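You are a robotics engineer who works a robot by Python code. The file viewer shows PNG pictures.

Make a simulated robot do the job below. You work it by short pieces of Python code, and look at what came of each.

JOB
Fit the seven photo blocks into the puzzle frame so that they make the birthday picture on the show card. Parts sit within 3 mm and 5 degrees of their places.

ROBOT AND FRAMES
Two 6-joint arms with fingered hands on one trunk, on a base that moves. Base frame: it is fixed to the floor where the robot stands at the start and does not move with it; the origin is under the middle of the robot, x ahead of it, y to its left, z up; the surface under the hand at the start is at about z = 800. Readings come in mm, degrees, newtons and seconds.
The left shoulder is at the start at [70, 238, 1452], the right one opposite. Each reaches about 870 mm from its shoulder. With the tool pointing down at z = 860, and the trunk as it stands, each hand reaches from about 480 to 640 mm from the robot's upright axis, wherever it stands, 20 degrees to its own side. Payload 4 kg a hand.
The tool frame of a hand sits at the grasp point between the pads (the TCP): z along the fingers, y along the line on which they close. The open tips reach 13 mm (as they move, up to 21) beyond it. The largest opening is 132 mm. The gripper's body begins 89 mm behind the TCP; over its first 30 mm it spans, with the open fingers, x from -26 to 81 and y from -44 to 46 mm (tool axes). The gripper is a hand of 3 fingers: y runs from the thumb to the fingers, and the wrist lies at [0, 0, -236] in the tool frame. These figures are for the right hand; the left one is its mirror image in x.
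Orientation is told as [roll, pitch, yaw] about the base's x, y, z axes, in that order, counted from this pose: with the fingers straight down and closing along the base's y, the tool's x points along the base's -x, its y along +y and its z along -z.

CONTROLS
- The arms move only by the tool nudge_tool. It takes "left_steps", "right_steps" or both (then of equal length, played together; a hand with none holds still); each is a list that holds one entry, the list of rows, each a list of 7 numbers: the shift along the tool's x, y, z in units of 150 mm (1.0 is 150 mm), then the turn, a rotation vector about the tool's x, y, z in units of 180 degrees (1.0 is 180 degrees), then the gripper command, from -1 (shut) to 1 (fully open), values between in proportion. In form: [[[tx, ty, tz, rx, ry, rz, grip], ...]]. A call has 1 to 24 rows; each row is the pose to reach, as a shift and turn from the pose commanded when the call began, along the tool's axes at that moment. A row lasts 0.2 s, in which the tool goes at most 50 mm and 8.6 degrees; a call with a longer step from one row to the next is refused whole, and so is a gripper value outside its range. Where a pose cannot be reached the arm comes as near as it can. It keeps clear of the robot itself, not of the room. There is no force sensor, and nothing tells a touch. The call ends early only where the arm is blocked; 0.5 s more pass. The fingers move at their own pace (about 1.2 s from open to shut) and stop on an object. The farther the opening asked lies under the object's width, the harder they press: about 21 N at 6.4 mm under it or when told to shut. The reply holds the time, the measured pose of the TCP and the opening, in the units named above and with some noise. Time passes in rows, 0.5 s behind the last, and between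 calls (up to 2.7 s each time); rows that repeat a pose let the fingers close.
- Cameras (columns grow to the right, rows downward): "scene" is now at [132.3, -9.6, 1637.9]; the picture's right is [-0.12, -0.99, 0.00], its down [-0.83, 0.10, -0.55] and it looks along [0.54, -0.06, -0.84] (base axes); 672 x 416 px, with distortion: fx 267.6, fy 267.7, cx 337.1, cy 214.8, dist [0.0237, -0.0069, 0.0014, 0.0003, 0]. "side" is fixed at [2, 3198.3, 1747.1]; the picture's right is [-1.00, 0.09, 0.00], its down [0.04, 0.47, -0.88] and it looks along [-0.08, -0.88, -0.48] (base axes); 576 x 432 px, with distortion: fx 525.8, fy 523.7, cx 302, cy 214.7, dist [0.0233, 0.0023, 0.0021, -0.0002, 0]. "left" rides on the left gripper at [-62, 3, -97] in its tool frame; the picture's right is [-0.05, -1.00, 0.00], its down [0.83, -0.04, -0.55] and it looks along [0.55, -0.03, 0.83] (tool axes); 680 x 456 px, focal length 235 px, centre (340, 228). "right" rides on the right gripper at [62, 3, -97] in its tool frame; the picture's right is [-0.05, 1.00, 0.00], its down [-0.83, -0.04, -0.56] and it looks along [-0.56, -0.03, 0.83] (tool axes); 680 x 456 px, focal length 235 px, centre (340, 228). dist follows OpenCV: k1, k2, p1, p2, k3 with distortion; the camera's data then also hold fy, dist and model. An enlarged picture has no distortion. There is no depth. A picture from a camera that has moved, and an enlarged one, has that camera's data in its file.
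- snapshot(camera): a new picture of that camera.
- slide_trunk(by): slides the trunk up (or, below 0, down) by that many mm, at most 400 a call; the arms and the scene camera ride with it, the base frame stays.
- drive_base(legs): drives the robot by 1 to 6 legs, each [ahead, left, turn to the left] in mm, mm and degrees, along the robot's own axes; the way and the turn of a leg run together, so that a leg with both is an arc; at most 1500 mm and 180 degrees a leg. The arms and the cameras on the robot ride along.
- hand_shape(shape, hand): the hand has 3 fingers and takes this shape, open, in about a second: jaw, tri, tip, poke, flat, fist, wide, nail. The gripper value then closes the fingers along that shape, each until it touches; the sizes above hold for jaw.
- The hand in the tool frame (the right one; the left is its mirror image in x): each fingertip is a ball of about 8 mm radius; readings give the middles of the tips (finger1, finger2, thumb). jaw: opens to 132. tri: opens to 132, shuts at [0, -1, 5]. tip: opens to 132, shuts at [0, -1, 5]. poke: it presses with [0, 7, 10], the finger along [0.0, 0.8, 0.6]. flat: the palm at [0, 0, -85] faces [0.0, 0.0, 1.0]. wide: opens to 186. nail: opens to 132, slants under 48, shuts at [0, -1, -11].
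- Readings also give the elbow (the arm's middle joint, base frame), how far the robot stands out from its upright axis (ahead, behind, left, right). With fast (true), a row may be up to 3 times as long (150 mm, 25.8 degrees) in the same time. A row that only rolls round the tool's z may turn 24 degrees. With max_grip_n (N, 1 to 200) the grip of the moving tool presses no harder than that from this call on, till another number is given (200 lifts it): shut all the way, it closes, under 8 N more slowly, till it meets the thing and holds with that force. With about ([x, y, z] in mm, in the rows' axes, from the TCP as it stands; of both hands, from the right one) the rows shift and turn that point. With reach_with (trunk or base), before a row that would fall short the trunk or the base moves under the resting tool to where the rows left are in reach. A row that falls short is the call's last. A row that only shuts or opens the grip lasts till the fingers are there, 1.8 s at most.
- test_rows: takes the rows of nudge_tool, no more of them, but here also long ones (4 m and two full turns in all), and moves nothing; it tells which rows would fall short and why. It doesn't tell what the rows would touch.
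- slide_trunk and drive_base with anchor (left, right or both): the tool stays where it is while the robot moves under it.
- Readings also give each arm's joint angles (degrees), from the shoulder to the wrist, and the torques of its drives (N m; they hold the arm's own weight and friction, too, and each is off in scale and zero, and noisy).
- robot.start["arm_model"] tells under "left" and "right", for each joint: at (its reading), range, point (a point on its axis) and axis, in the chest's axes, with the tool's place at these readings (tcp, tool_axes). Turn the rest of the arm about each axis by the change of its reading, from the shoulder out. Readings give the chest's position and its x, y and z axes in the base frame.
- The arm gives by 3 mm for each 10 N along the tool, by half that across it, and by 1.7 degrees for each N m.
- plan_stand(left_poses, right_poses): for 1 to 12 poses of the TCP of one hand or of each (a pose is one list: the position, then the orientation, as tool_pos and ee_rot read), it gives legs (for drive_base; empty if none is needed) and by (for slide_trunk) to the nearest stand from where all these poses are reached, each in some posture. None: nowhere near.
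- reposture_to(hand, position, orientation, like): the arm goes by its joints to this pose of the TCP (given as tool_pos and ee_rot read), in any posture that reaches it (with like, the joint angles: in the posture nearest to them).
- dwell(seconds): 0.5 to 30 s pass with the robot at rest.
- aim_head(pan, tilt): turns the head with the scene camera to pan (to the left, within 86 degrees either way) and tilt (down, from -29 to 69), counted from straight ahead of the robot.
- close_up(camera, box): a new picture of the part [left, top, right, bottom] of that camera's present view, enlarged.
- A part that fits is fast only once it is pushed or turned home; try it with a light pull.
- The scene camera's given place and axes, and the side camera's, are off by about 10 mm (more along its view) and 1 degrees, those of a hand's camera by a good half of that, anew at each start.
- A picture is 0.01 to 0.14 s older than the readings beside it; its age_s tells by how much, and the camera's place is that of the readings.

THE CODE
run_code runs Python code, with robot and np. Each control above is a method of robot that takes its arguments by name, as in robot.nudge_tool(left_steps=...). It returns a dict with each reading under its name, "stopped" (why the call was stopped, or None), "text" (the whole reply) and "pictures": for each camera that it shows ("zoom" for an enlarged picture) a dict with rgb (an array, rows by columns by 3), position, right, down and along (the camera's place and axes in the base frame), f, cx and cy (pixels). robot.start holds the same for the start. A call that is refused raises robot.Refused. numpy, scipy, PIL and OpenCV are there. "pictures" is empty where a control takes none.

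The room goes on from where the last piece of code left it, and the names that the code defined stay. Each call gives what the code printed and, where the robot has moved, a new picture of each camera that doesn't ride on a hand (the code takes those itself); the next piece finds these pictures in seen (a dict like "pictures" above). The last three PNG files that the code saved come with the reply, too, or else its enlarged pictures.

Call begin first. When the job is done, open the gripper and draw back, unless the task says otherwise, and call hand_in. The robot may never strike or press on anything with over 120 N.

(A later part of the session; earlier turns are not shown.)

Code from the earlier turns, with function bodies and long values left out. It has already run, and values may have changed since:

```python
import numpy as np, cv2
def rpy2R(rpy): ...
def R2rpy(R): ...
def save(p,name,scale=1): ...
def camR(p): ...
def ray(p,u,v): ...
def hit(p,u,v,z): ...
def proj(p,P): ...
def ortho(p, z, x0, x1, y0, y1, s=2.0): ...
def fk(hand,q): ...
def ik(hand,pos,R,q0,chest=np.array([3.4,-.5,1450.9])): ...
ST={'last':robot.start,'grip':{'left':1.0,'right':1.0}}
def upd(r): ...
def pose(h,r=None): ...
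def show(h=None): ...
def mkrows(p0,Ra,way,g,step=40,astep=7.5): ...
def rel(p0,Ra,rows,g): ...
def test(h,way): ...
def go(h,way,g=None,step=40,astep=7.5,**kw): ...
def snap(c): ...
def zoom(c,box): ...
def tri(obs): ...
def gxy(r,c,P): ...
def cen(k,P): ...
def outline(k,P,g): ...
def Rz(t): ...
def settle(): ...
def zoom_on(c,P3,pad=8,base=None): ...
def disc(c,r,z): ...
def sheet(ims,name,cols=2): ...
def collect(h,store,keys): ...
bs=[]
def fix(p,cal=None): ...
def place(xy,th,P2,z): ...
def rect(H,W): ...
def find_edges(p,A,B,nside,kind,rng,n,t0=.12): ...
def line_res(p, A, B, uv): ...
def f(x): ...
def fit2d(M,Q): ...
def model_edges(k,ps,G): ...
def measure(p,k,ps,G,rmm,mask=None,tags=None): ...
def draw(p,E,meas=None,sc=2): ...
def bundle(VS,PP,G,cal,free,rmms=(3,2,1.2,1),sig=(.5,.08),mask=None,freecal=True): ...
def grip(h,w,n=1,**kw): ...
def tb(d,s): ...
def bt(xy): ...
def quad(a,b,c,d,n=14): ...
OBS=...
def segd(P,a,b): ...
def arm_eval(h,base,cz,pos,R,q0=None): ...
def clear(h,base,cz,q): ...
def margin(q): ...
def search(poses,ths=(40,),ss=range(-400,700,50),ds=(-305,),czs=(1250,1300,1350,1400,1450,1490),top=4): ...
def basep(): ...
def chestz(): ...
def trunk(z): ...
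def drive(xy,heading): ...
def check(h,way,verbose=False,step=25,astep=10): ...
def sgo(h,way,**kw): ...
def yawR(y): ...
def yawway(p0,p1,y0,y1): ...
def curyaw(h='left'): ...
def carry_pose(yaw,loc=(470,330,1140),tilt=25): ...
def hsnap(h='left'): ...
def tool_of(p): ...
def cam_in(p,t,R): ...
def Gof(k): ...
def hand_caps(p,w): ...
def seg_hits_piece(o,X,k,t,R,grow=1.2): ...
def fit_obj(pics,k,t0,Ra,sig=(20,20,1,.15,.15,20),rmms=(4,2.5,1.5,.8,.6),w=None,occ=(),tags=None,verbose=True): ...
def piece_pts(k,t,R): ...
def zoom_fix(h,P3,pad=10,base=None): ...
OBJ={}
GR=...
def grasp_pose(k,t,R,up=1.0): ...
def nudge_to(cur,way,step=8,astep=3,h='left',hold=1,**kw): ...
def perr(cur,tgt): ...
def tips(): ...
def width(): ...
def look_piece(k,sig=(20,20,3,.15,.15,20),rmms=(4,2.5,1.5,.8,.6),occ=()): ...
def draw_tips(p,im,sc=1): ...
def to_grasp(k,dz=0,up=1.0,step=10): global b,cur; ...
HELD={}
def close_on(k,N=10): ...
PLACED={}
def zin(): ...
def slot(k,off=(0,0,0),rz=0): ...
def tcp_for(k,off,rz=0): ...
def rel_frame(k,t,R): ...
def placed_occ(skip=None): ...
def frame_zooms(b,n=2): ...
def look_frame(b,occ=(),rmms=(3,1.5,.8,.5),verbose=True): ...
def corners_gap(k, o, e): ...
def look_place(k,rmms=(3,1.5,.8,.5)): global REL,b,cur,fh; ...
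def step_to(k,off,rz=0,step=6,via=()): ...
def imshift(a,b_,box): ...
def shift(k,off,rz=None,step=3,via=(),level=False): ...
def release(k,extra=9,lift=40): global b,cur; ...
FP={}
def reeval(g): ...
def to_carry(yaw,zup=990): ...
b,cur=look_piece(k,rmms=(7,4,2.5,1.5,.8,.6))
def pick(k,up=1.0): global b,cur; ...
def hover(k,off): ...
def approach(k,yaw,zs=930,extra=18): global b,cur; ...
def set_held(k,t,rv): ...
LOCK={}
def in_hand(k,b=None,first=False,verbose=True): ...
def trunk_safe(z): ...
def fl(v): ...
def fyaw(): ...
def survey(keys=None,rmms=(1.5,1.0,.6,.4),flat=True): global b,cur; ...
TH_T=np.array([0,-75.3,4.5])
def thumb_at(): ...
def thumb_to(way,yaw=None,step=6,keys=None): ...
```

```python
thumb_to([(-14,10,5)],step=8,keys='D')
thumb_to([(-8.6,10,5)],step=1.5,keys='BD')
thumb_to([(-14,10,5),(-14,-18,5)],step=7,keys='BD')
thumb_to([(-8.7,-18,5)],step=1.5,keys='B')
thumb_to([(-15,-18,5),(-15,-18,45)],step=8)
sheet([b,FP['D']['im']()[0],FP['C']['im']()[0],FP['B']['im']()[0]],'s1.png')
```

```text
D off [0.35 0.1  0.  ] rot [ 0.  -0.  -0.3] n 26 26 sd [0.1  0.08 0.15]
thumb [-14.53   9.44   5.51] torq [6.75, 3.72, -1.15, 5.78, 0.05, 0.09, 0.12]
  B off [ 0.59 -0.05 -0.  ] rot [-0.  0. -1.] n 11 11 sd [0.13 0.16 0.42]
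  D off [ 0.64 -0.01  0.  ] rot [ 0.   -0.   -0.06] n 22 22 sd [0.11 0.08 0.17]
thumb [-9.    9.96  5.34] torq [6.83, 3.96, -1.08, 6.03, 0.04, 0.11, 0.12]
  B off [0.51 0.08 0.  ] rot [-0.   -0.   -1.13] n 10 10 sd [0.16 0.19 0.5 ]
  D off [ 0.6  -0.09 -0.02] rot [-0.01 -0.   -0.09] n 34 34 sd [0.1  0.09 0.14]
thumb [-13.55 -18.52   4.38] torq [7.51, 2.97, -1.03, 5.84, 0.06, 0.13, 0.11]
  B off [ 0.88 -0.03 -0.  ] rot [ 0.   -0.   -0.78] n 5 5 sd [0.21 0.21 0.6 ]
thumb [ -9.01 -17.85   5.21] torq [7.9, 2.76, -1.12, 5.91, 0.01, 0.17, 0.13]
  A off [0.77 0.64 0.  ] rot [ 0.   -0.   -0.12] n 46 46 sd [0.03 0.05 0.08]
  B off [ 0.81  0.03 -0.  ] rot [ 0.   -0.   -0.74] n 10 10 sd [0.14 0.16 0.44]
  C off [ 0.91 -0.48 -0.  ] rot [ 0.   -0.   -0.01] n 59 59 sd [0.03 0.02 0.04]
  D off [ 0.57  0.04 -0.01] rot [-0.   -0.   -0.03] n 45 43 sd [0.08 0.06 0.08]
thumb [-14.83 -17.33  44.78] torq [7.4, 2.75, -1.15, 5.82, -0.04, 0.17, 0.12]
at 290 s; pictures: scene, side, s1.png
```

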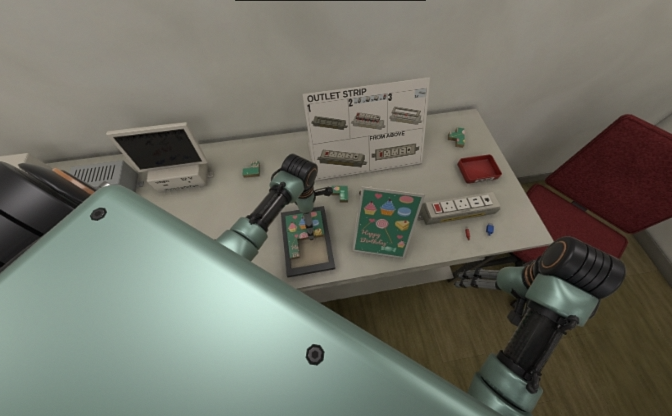

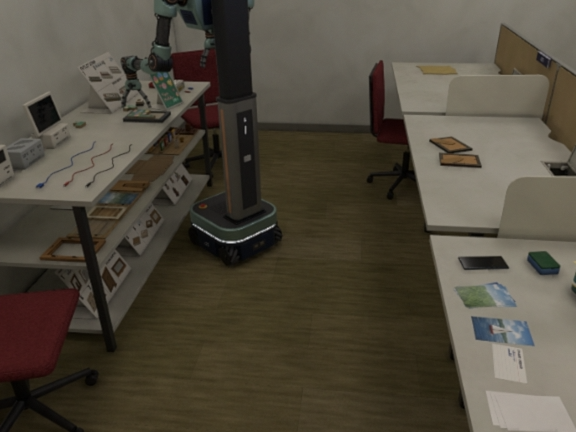

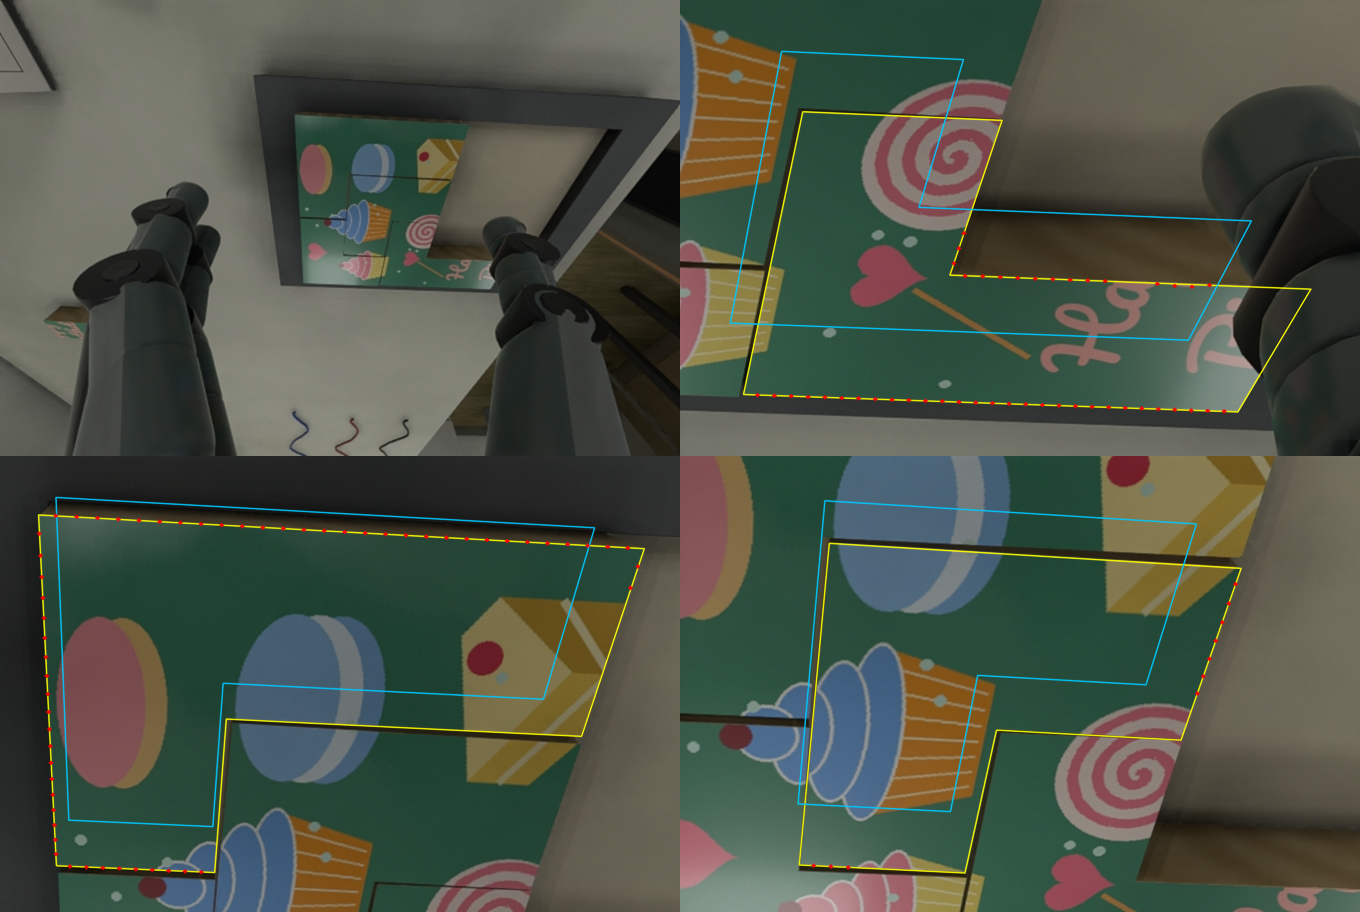

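```python
R=yawR(fyaw()); tp=fl((-16,14,45))-R@TH_T
sgo('left',yawway(pose('left')[0],tp,curyaw(),fyaw()),step=20); settle(); show('left'); survey('D')
thumb_to([(-16,15,5)],yaw=0,step=8,keys='D')
thumb_to([(-15,20.2,5)],step=2,keys='D')
thumb_to([(-15,21.3,5)],step=1,keys='D')
sheet([draw_tips(b,b['rgb'].copy()),FP['D']['im']()[0]],'s1.png')
```

```text
check: err 0.0 margin 26.6 clear ('card', 85) q_end [-23.  22.   0. 104.  20. -81. 135.]
left [624.0, 338.6, 869.6] [-0.2, -0.1, -11.2] w 131.0 q [-23.0, 22.3, 0.0, 104.7, 20.8, -80.4, 135.4]
t 293.6 base [177.0, 350.7, -50.9] chest [178.8, 348.5, 1468.1]
  D off [ 1.16 -0.07 -0.02] rot [0.   0.   0.06] n 50 49 sd [0.07 0.03 0.05]
  D off [ 1.05 -0.07 -0.02] rot [0.01 0.   0.07] n 50 49 sd [0.07 0.03 0.06]
thumb [-16.7   15.28   4.91] torq [2.16, 4.61, -0.65, 5.53, -0.02, 0.08, 0.11]
  D off [ 1.02  0.06 -0.02] rot [ 0.   -0.    0.14] n 45 44 sd [0.07 0.03 0.06]
thumb [-14.45  20.34   5.05] torq [1.98, 4.54, -1.07, 5.37, -0.01, 0.12, 0.16]
  D off [ 0.81  0.43 -0.01] rot [ 0.    0.   -0.33] n 45 44 sd [0.07 0.03 0.06]
thumb [-15.15  21.11   5.37] torq [0.96, 5.47, -0.81, 5.14, 0.03, 0.13, 0.12]
at 298 s; pictures: scene, side, s1.png
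```

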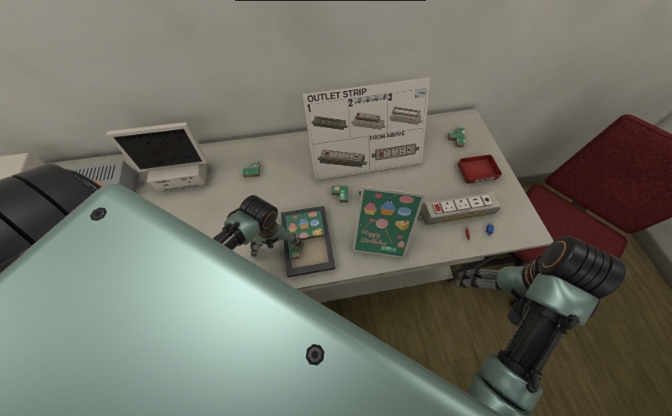

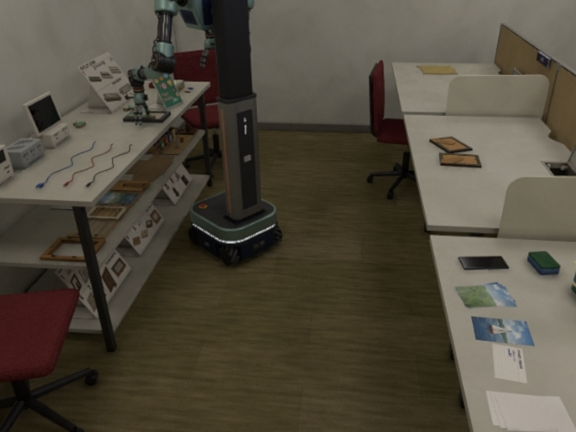

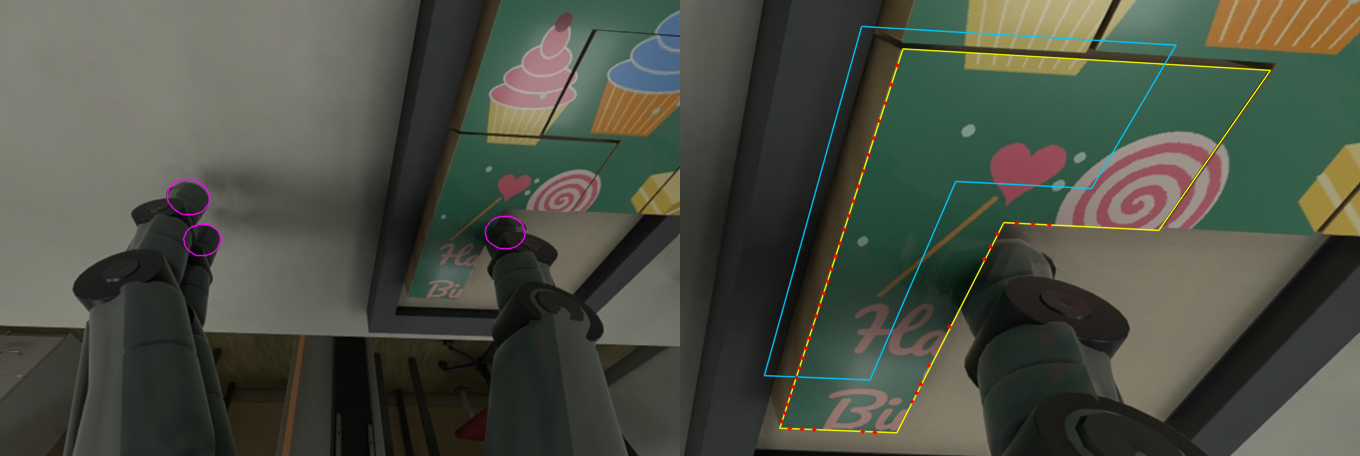

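```python
thumb_to([(-16,15,5),(-16,15,50)],step=8,keys='DAB')
def go_far(yaw):
    p0,Rc=pose('left'); up=np.r_[p0[:2],930]
    sgo('left',[(up,Rc)]+yawway(up,np.r_[tb(240,390),990],curyaw(),yaw)+[(np.r_[tb(270,400),1060],yawR(yaw))],step=25)
    trunk_safe(1310)
go_far(-194)
k='F'; approach(k,-194,zs=900)
```

```text
D off [ 0.8   0.61 -0.01] rot [ 0.    0.   -0.14] n 50 49 sd [0.07 0.03 0.05]
  A off [ 0.77  0.43 -0.  ] rot [-0.    0.   -0.12] n 15 15 sd [1.47 0.29 0.16]
  B off [ 1.2   0.03 -0.  ] rot [ 0.   -0.   -0.68] n 7 7 sd [0.32 1.47 0.43]
thumb [-16.12  15.15  50.08] torq [2.1, 4.81, -1.37, 5.24, -0.04, 0.14, 0.09]
check: err 0.0 margin 5.9 clear ('card', 159) q_end [-12.  63.   0. 111.  61. -88. -35.]
[('mon', 218), ('mon', 212), ('mon', 209), ('mon', 206), ('poster', 195), ('poster', 183)] tcp z -> 900.5999999999999
check: err 0.0 margin 4.8 clear ('mon', 56) q_end [ 32.  40.   0.  42.  34. -83. -82.]
check: err 0.0 margin 4.8 clear ('mon', 56) q_end [ 29.  44.   0.  53.  38. -91. -78.]
left [958.4, 358.1, 867.3] [-0.2, 0.1, 165.5] w 78.3 q [27.7, 44.8, 0.0, 54.7, 38.4, -90.7, -77.5]
t 317.1 base [177.0, 350.7, -50.9] chest [179.6, 348.8, 1311.6]
fit F [965.39 350.63 817.63] [  0.01   0.06 -14.26] n 80 inl 78 med 0.025 sd [0.05 0.03 0.11 0.13 0.11 0.07]
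(array([  1.69,  -1.43, -48.3 ]), array([-0.12,  0.14,  0.11])) [[-12.4, 47.3, 4.9], [12.3, 47.1, 6.6], [0.0, -48.5, 3.4]]
at 317 s; pictures: scene, side, s1.png
```

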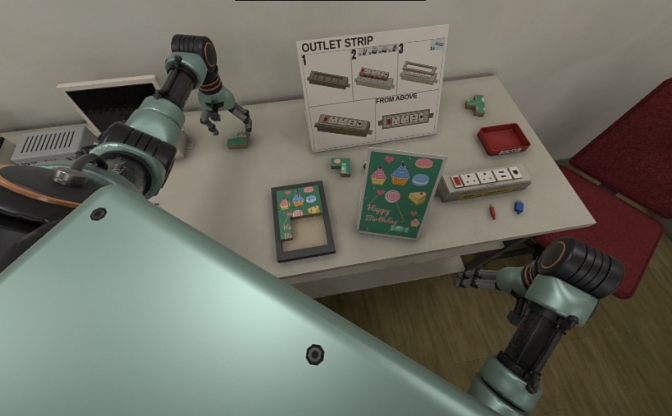

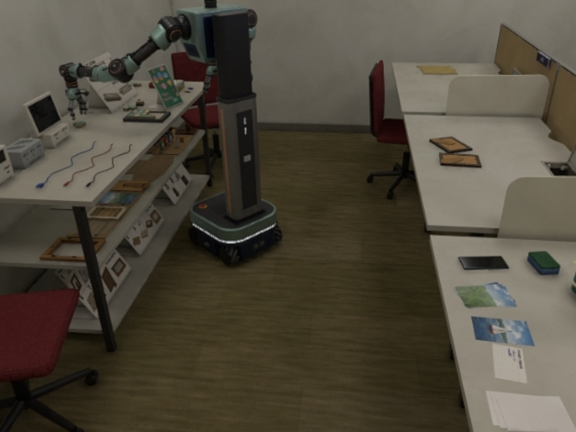

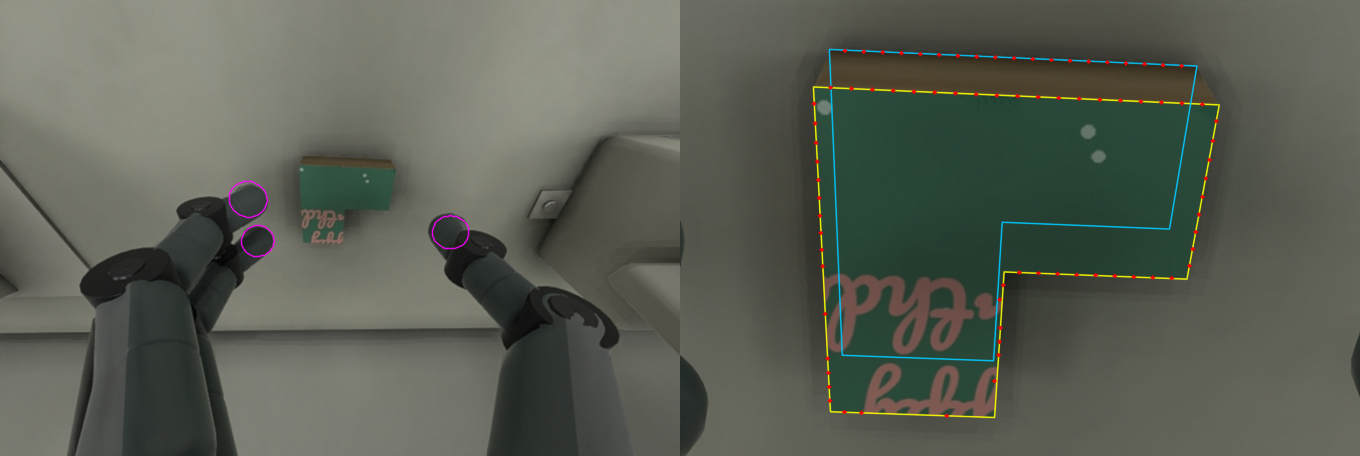

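```python
k='F'; pick(k,up=1.5)
p0,Rc=pose('left')
sgo('left',[(np.r_[tb(400,430),880],Rc),(np.r_[tb(280,390),880],yawR(-192))],step=25)
trunk_safe(1470)
tp,tR=tcp_for(k,(-2.5,-3,40))
sgo('left',[(tp+[40,0,110],tR),(tp,tR)],step=25); settle(); show('left')
look_place(k,(8,5,3,1.5,.8,.5)); LOCK[k]=HELD[k]
sheet(OBJ['fr']['im']()+[b,fh['im']()[0]],'s1.png')
```

```text
fit F [966.57 351.21 818.61] [ -0.02   0.07 -14.36] n 81 inl 78 med 0.025 sd [0.05 0.03 0.09 0.12 0.1  0.07]
to go (array([ -0.41,   0.94, -17.71]), array([-0.12,  0.15,  0.1 ])) chest 1311.6
fit F [965.12 351.52 817.33] [ -0.01   0.1  -14.26] n 80 inl 78 med 0.025 sd [0.05 0.03 0.08 0.11 0.1  0.08]
to go (array([ 0.23,  0.54, -0.03]), array([ 0.3 , -0.1 ,  0.11])) chest 1311.6
width 54.5 [[-12.0, 35.5, 5.2], [11.8, 35.1, 5.5], [0.1, -35.1, 4.1]]
in hand F [8.6  5.16 1.08] rot(tool axes) [ 0.86  0.06 -0.03] n 70 68 sd [0.07 0.05 0.11 0.21 0.15 0.12]
width 54.5
in hand F [8.67 5.14 1.22] rot(tool axes) [0.76 0.1  0.04] n 70 68 sd [0.07 0.05 0.11 0.22 0.15 0.12]
check: err 0.0 margin 10.9 clear ('mon', 68) q_end [ -7.  53.   0. 106.  53. -93. -38.]
[('poster', 158), ('poster', 170), ('poster', 182), ('poster', 195), ('poster', 208), ('mon', 213)] tcp z -> 1037.5
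check: err 0.0 margin 11.8 clear ('card', 105) q_end [-24.   4.   0. 109.   4. -85. -49.]
left [550.7, 288.2, 871.8] [0.9, 0.2, 169.2] w 54.5 q [-24.3, 3.8, 0.0, 109.6, 4.1, -84.5, -48.6]
t 334.4 base [177.0, 350.7, -50.9] chest [178.2, 348.8, 1466.9]
in hand F [8.81 5.1  1.2 ] rot(tool axes) [0.83 0.19 0.03] n 63 61 sd [0.07 0.05 0.11 0.29 0.16 0.15]
fit fr [622.95 248.02 820.31] [ -0.04   0.02 -10.93] n 205 inl 202 med 0.01 sd [0.02 0.02 0.02 0.03 0.01 0.01]
  block off its place [-6.15 -3.27 40.23] tilt/turn [-0.08 -0.29  0.16] {'top': 126.76, 'bot': -5.38, 'left': 4.05, 'right': 57.41, 'zlow': 32.45, 'zhigh': 32.84}
at 334 s; pictures: scene, side, s1.png
```

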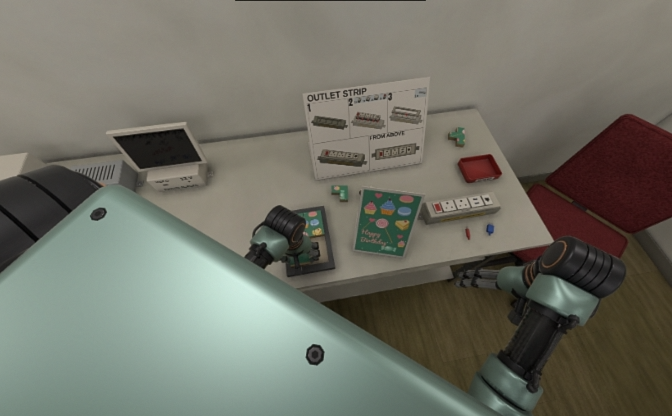

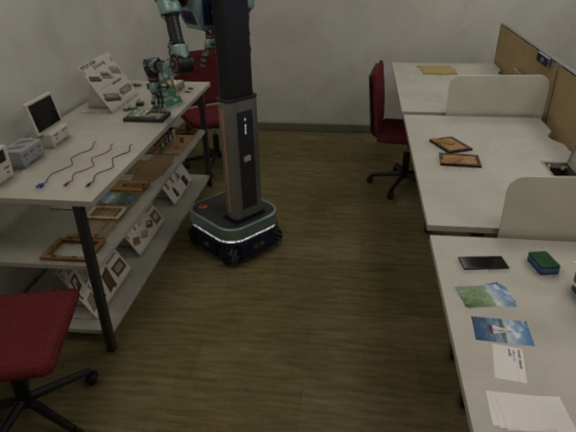

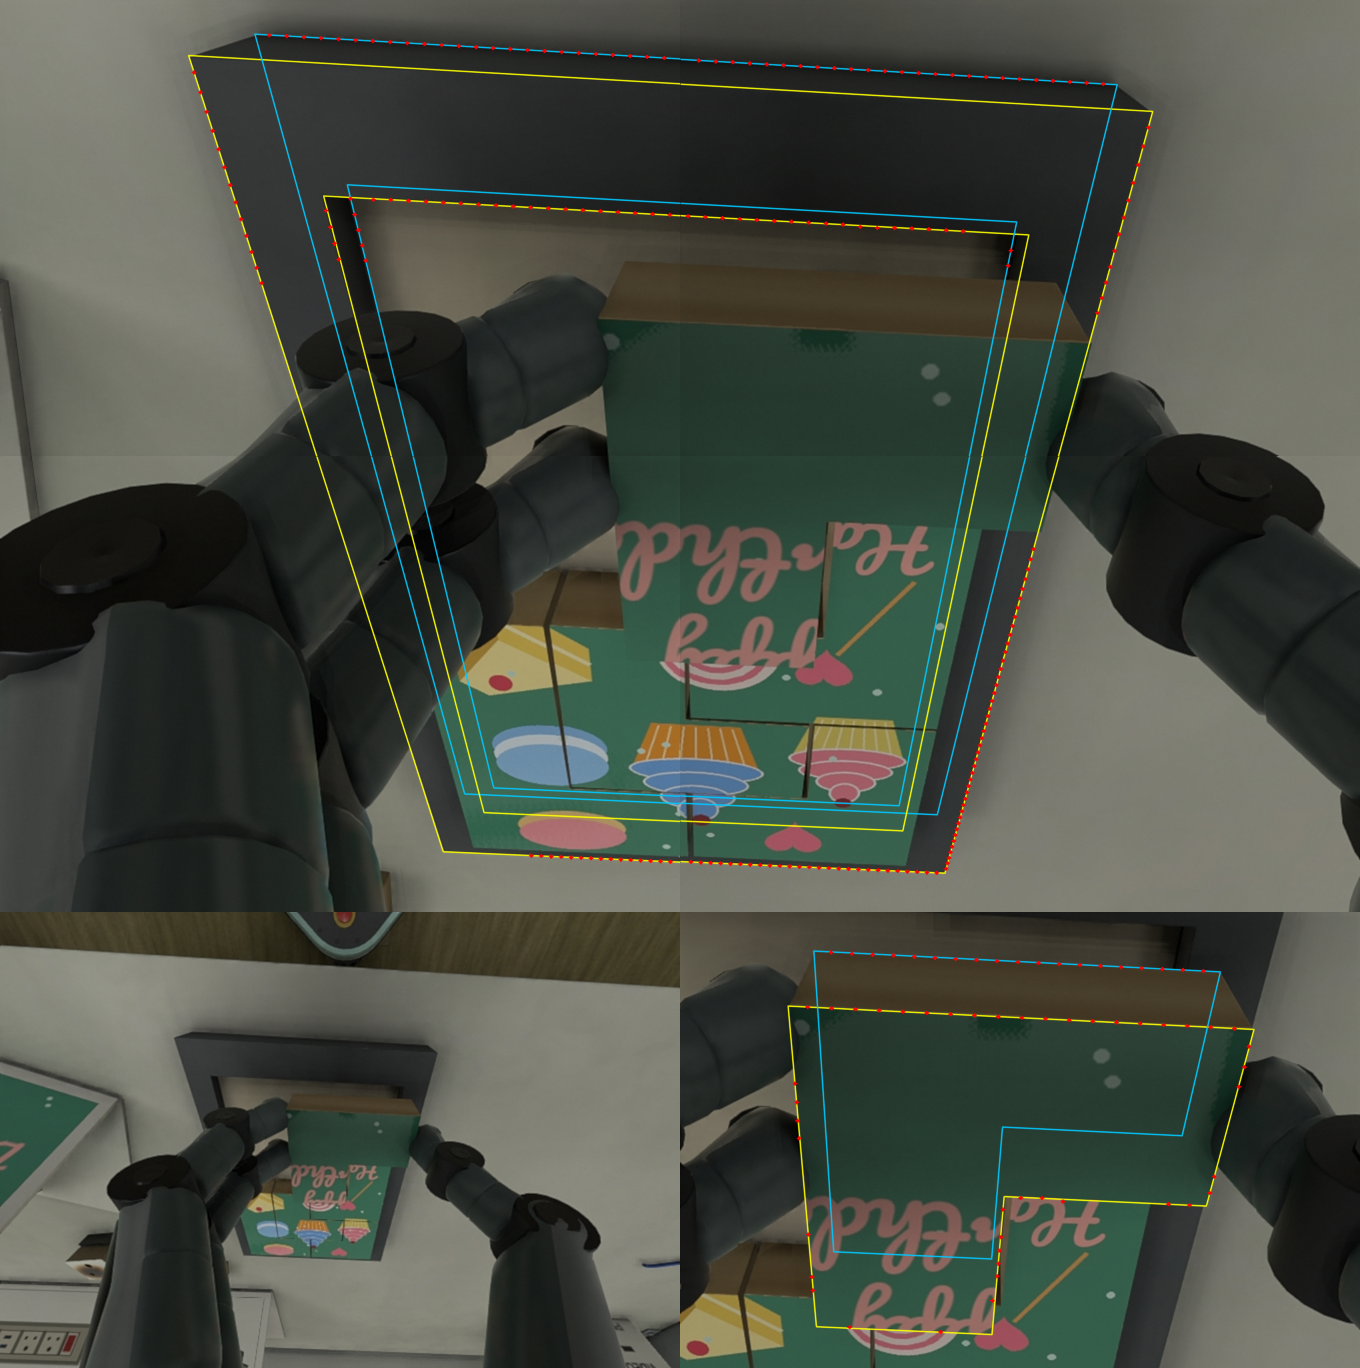

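```python
shift(k,(-2.2,-2.5,22),rz=0,step=6)
shift(k,(-1.5,-2.2,10.5),rz=0,step=4)
shift(k,(0.45,-2.0,10),rz=0,step=2)
gp_=corners_gap(k,*REL)
if gp_['bot']<.8: shift(k,(REL[0][0]+1.2-gp_['bot'],-2,9.5),step=1)
assert corners_gap(k,*REL)['bot']>.6
shift(k,(0.35,-1.8,4.0),step=2)
print(ST['last']['left_joint torques'])
sheet([b,fh['im']()[0]],'s1.png')
```

```text
in hand F [8.76 5.11 1.13] rot(tool axes) [0.83 0.18 0.06] n 40 40 sd [0.06 0.04 0.09 0.18 0.14 0.1 ]
fit fr [621.92 248.47 818.94] [  0.08   0.05 -10.92] n 167 inl 164 med 0.008 sd [0.03 0.05 0.05 0.11 0.03 0.02]
  block off its place [-0.75 -1.61 22.28] tilt/turn [-0.18 -0.32  0.12] {'top': 121.37, 'bot': 0.05, 'left': 2.43, 'right': 59.05, 'zlow': 14.43, 'zhigh': 14.95}
in hand F [8.76 4.4  1.09] rot(tool axes) [ 0.46  0.46 -0.26] n 46 46 sd [0.06 0.04 0.09 0.19 0.14 0.11]
fit fr [622.96 248.35 820.54] [ -0.15  -0.2  -11.06] n 178 inl 174 med 0.019 sd [0.03 0.04 0.02 0.05 0.01 0.01]
  block off its place [-1.65 -1.81 10.18] tilt/turn [-0.32 -0.25  0.06] {'top': 122.31, 'bot': -0.83, 'left': 2.68, 'right': 58.83, 'zlow': 2.28, 'zhigh': 2.87}
in hand F [8.75 4.4  1.1 ] rot(tool axes) [ 0.41  0.41 -0.24] n 46 46 sd [0.07 0.04 0.09 0.19 0.15 0.11]
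fit fr [622.33 247.4  819.71] [ -0.01  -0.06 -11.  ] n 157 inl 154 med 0.007 sd [0.03 0.06 0.05 0.12 0.03 0.03]
  block off its place [ 0.12 -1.77 10.39] tilt/turn [-0.48 -0.42 -0.07] {'top': 120.51, 'bot': 0.99, 'left': 2.66, 'right': 58.81, 'zlow': 2.31, 'zhigh': 3.25}
in hand F [8.73 4.44 1.11] rot(tool axes) [ 0.38  0.33 -0.25] n 49 49 sd [0.06 0.04 0.09 0.18 0.14 0.11]
fit fr [622.6  248.12 820.25] [  0.01   0.04 -10.87] n 147 inl 144 med 0.006 sd [0.03 0.06 0.05 0.11 0.03 0.03]
  block off its place [ 0.32 -1.94  3.7 ] tilt/turn [-0.46 -0.35 -0.07] {'top': 120.33, 'bot': 1.17, 'left': 2.83, 'right': 58.64, 'zlow': -4.33, 'zhigh': -3.49}
[0.64, 0.87, -1.05, 5.74, 0.04, 0.03, 0.1]
at 341 s; pictures: scene, side, s1.png
```

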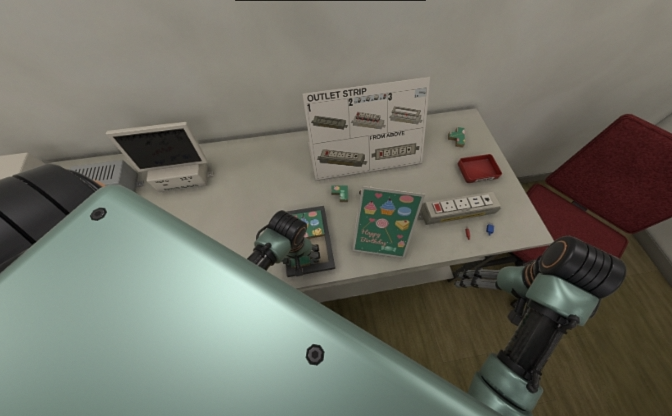

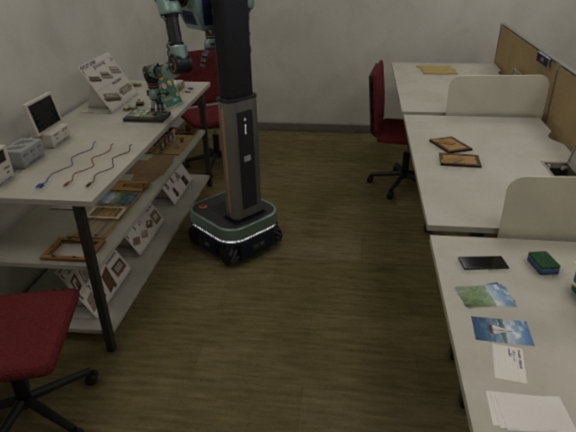

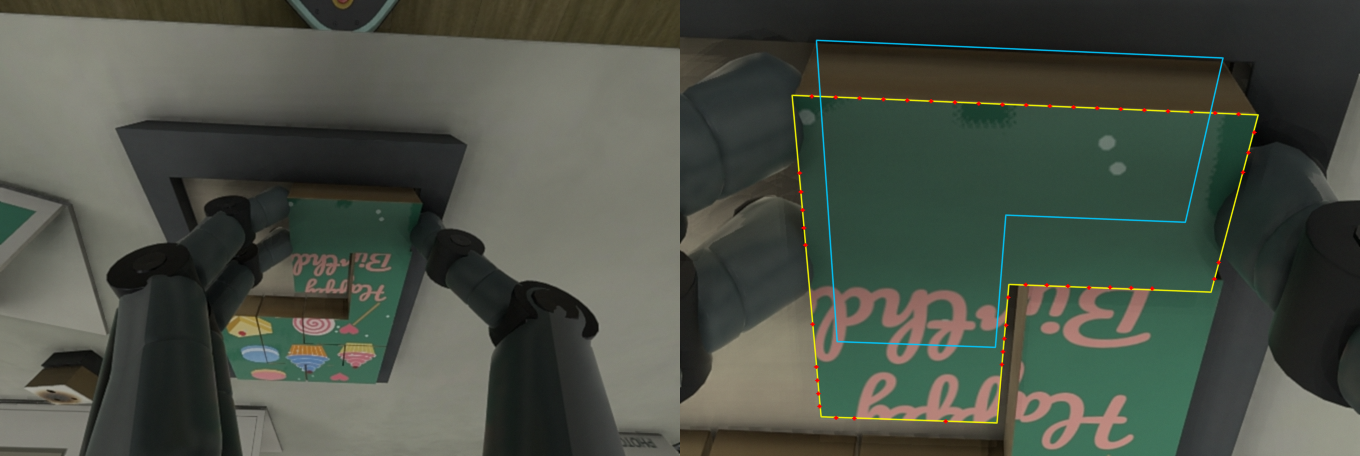

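```python
shift(k,(-0.55,0.45,4.0),step=1)
print(ST['last']['left_joint torques'])
release(k)
sheet([b,FP['F']['im']()[0]],'s1.png')
```

```text
in hand F [8.74 4.43 1.12] rot(tool axes) [ 0.43  0.4  -0.24] n 46 46 sd [0.07 0.04 0.09 0.18 0.15 0.11]
fit fr [622.58 249.11 821.11] [  0.05  -0.01 -10.96] n 142 inl 140 med 0.007 sd [0.04 0.07 0.05 0.13 0.03 0.03]
  block off its place [-0.64  0.57  3.81] tilt/turn [-0.45 -0.4  -0.06] {'top': 121.28, 'bot': 0.22, 'left': 0.32, 'right': 61.16, 'zlow': -4.24, 'zhigh': -3.36}
[1.19, 1.4, -1.08, 6.06, 0.03, 0.13, 0.1]
  F off [-0.42  0.68 -0.  ] rot [ 0.    0.   -0.39] n 55 55 sd [0.04 0.03 0.07]
  A off [0.71 0.67 0.01] rot [ 0.   -0.   -0.09] n 46 46 sd [0.1  0.03 0.08]
  B off [ 0.79  0.03 -0.  ] rot [ 0.    0.   -0.77] n 7 7 sd [0.34 1.47 0.57]
  C off [ 0.87 -0.4  -0.  ] rot [-0.  -0.  -0.1] n 23 23 sd [0.11 0.09 0.2 ]
  D off [0.35 0.84 0.  ] rot [ 0.    0.   -0.06] n 50 50 sd [0.08 0.03 0.05]
  F off [-0.43  0.67 -0.  ] rot [ 0.    0.   -0.38] n 46 46 sd [0.03 0.03 0.07]
at 346 s; pictures: scene, side, s1.png
```

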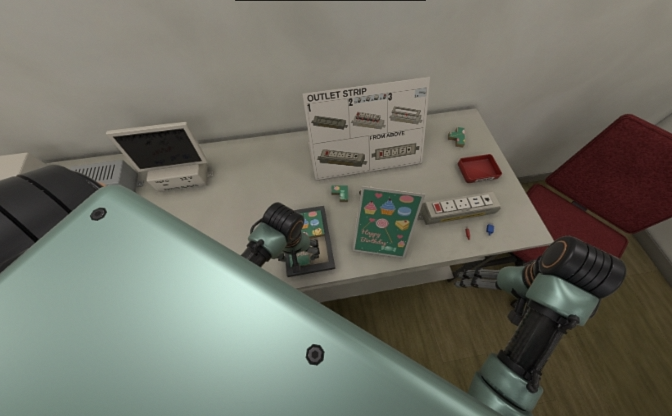

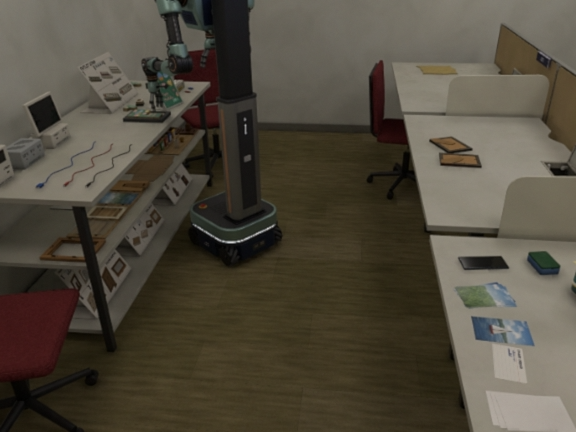

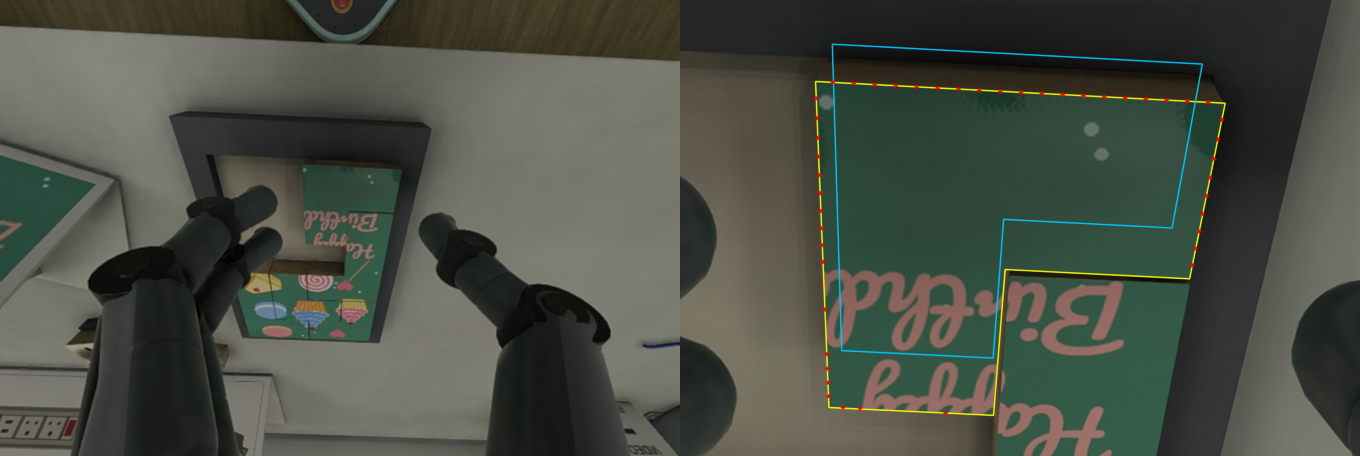

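```python
p0,Rc=pose('left')
GR['G']=(5.5,2.58,-270,29.4)
k='G'; gp,gR=grasp_pose(k,OBJ[k]['t'],OBJ[k]['R']); print(gp)
for cz in (1400,1430,1470): print(cz,arm_eval('left',basep(),cz,gp,gR,ST['last']['left_joint angles']))
grip('left',GR[k][3]+14)
sgo('left',[(np.r_[p0[:2],930],Rc),([740,200,940],yawR(-200)),([745,110,930],yawR(-201))],step=25); settle(); show('left')
b1=hsnap(); z1=zoom_fix('left',disc((715,20),75,820),base=b1)
save(z1,'z1.png',2); save(b1,'l.png',1)
```

```text
[731.6167347   73.07456547 818.41272062]
1400 (array([ 30.89965326,   1.80030367,   0.        ,  48.47344997,   1.55464008, -79.52496089, -61.23876891]), np.float64(2.40124310903243e-13), ('module', -6))
1430 (array([ 34.33495925,   1.68371857,   0.        ,  36.97460145,   1.44916906, -71.46221212, -61.44183238]), np.float64(2.5205753148739006e-13), ('module', -6))
1470 (array([ 44.24109856,   1.53785616,   0.        ,  10.74978232,   1.3175465 , -53.97070568, -61.8571615 ]), np.float64(6.17433654232904), ('module', -1))
check: err 0.0 margin 17.0 clear ('card', 65) q_end [ 24.   6.   0.  66.   6. -91. -63.]
left [745.4, 110.2, 929.5] [-0.1, 0.0, 159.3] w 43.4 q [23.7, 6.4, 0.0, 67.9, 5.8, -91.7, -62.2]
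t 352.1 base [177.0, 350.7, -50.9] chest [179.3, 347.8, 1468.0]
at 352 s; pictures: scene, side, z1.png, l.png
```

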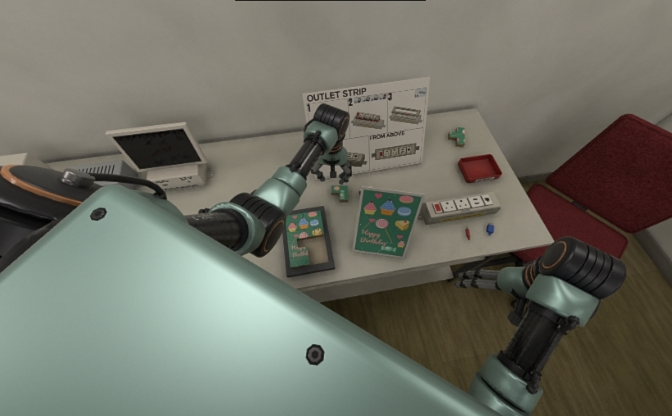

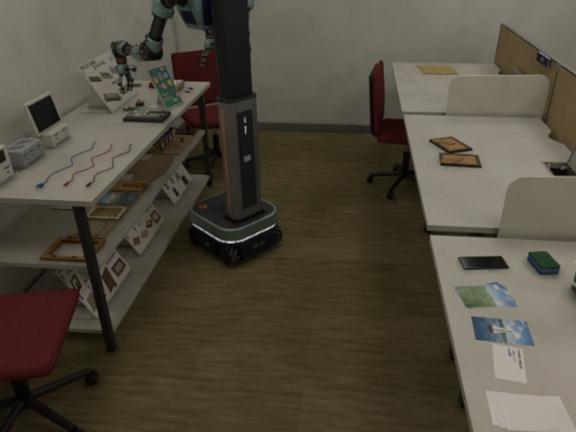

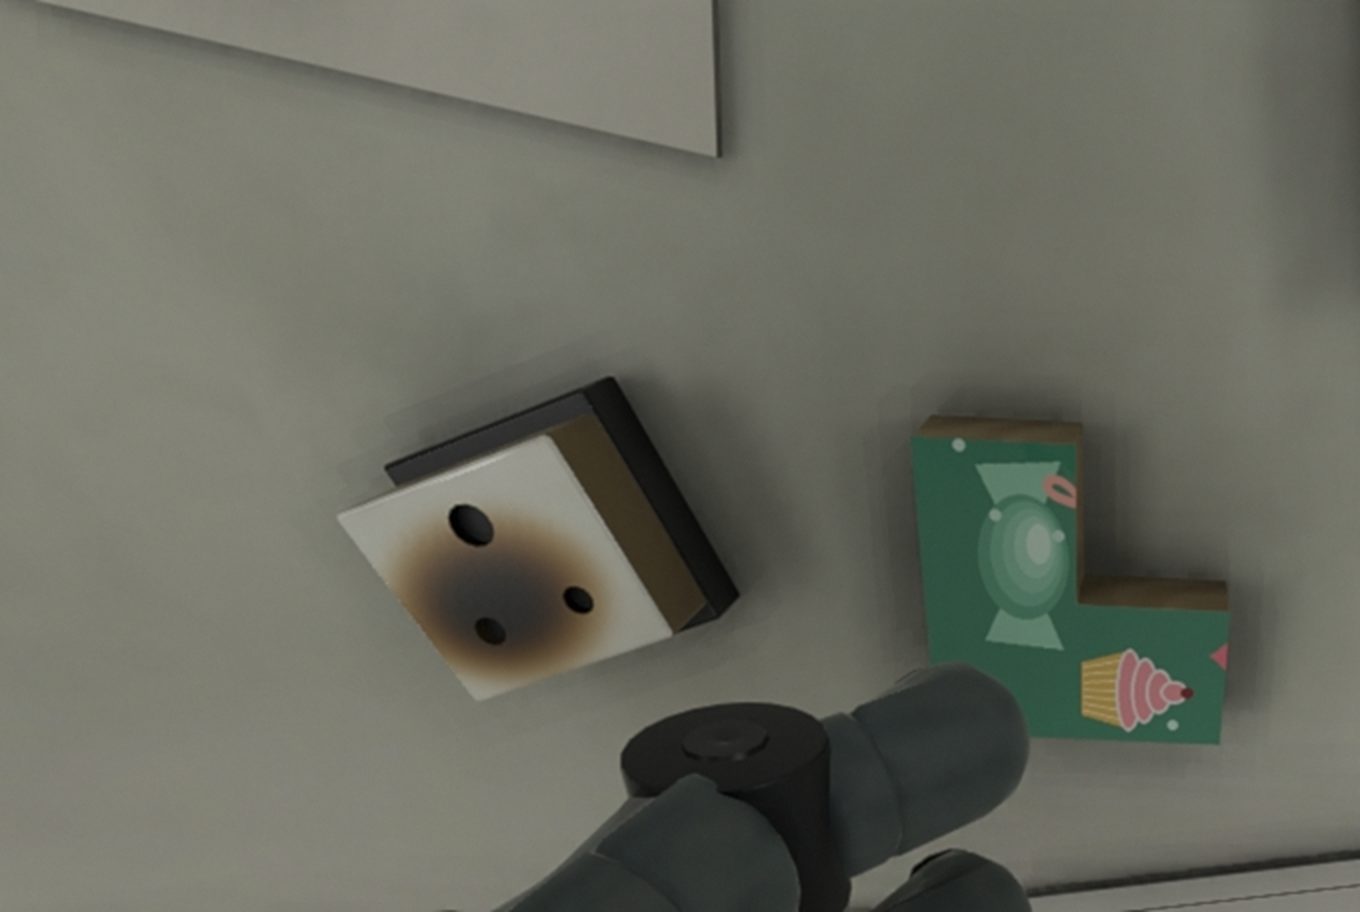

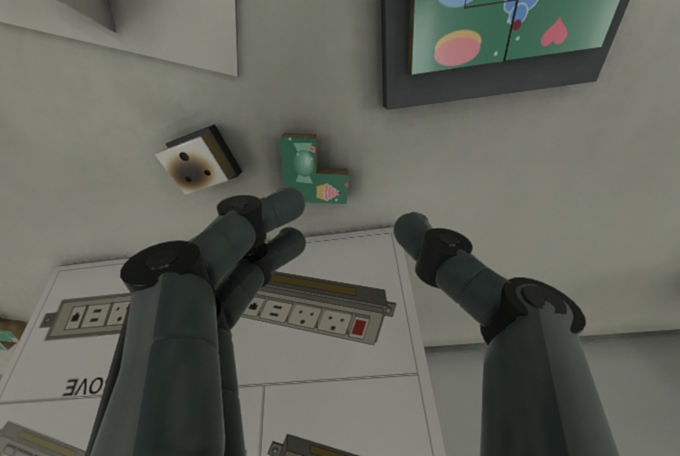

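```python
b,cur=look_piece('G'); gp,gR=grasp_pose('G',OBJ['G']['t'],OBJ['G']['R'],1.5)
f1=fix(z1)
P1=hit(f1,614/2,378/2,800.5); P2=hit(f1,739/2,594/2,800.5); print('bottom',P1.round(1),P2.round(1),np.linalg.norm(P1-P2).round(1))
for zt_ in (826,830,834,838):
    T=np.array([hit(f1,u/2,v/2,zt_) for u,v in ((547,434),(673,633),(480,700),(337,516))]); print(zt_,T[:,:2].round(1).tolist(),T.mean(0).round(1))
print('tri',tri([(f1,547/2,434/2),(fix(bs[1]),590,171)]),tri([(f1,673/2,633/2),(fix(bs[1]),592,204)]))
T=np.array([hit(f1,u/2,v/2,832) for u,v in ((547,434),(673,633))])
print('in grasp axes',((np.r_[T,[P1,P2]]-gp)@gR).round(1))
# knuckle discs of the near finger (outer face at about x=-22)
t_,R_=tool_of(b1); c_=cam_in(fix(b1),t_,R_)
for n,(u,v) in dict(k1=(239,203),k1edge=(217,208),k2=(156,264),k2edge=(121,274)).items():
    d=ray(c_,u,v); o=np.array(c_['position']); print(n,[(o+d*(x-o[0])/d[0]).round(1).tolist() for x in (-21,-23)])
```

```text
fit G [750.52  75.4  817.6 ] [ 0.03 -0.02 69.16] n 68 inl 68 med 0.024 sd [0.06 0.05 0.16 0.14 0.12 0.07]
bottom [684.8  11.1 800.5] [729.2  11.2 800.5] 44.4
826 [[688.5, 8.2], [726.5, 8.5], [726.9, -35.4], [688.8, -36.1]] [707.7 -13.7 826. ]
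830 [[688.3, 10.6], [725.6, 10.9], [726.0, -32.1], [688.6, -32.8]] [707.2 -10.8 830. ]
834 [[688.2, 13.0], [724.7, 13.3], [725.1, -28.8], [688.5, -29.4]] [706.6  -8.  834. ]
838 [[688.0, 15.4], [723.7, 15.7], [724.1, -25.5], [688.3, -26.1]] [706.1  -5.1 838. ]
tri (array([700.6584383 ,  49.58737472, 879.75011919]), [16.2, 16.2]) (array([695.33322496,  48.84679121, 881.88260659]), [18.1, 18.1])
in grasp axes [[-17.9  71.6 -12.9]
 [ 16.4  58.2 -12.9]
 [-20.9  73.5  18.6]
 [ 20.6  57.6  18.6]]
k1 [[-21.0, 43.2, -14.4], [-23.0, 41.5, -18.0]]
k1edge [[-21.0, 49.2, -18.7], [-23.0, 47.3, -22.1]]
k2 [[-21.0, 51.8, -47.4], [-23.0, 49.7, -49.5]]
k2edge [[-21.0, 57.4, -51.1], [-23.0, 55.1, -53.0]]
at 352 s; pictures: 929_zoom.png
```

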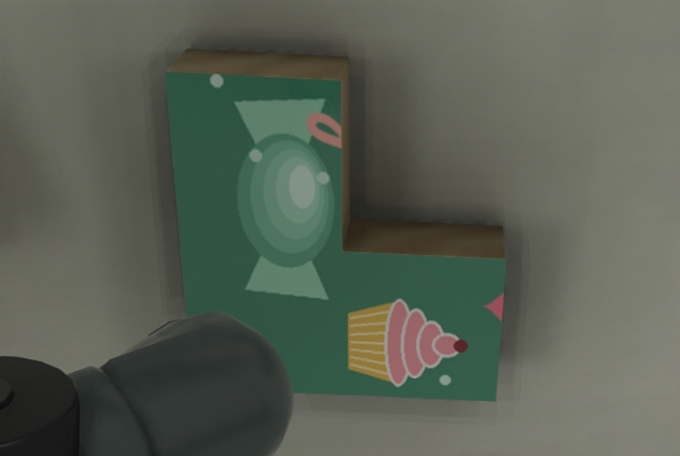

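```python
OBS['module']=quad((688,-32,828),(727,-32,828),(727,9,828),(688,9,828),6)
p0,Rc=pose('left'); sgo('left',[(p0+[0,0,30],Rc)]); trunk_safe(1400)
k='G'; gp,gR=grasp_pose(k,OBJ[k]['t'],OBJ[k]['R'])
check('left',[(gp+[0,0,45],gR),(gp,gR)])
sgo('left',[(gp+[0,0,45],gR)],step=20); settle(); show('left')
b,cur=look_piece(k,rmms=(5,2.5,1.5,.8,.6)); print(perr(cur,grasp_pose(k,OBJ[k]['t'],OBJ[k]['R'])))
to_grasp(k,16,1.5)
sheet([draw_tips(b,b['rgb'].copy()),OBJ[k]['im']()[0],zoom('scene',[300,150,400,212]),zoom('side',[100,30,196,122])],'s1.png')
```

```text
check: err 0.0 margin 18.7 clear ('card', 65) q_end [ 24.   7.   0.  72.   6. -96. -62.]
[('card', 69), ('card', 66), ('card', 66), ('card', 66), ('card', 66), ('card', 67)] tcp z -> 891.6999999999998
check: err 0.0 margin 18.5 clear ('module', 2) q_end [ 31.   2.   0.  48.   1. -79. -61.]
check: err 0.0 margin 20.9 clear ('card', 42) q_end [ 29.   2.   0.  60.   2. -89. -61.]
left [731.1, 71.0, 863.3] [-0.3, 0.3, 158.8] w 43.4 q [27.9, 1.8, 0.0, 61.7, 1.3, -89.3, -61.1]
t 355.8 base [177.0, 350.7, -50.9] chest [179.0, 346.4, 1401.6]
fit G [751.98  74.18 818.84] [ 0.04 -0.03 69.07] n 78 inl 78 med 0.03 sd [0.08 0.04 0.15 0.12 0.1  0.08]
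(array([  2.31,   0.36, -44.3 ]), array([-0.05,  0.25,  0.35]))
fit G [752.32  74.95 818.4 ] [ 0.02 -0.09 69.1 ] n 71 inl 71 med 0.019 sd [0.08 0.04 0.13 0.11 0.1  0.08]
to go (array([ -0.02,   0.31, -15.84]), array([ 0.2 ,  0.08, -0.13])) chest 1401.6
at 357 s; pictures: scene, side, s1.png
```

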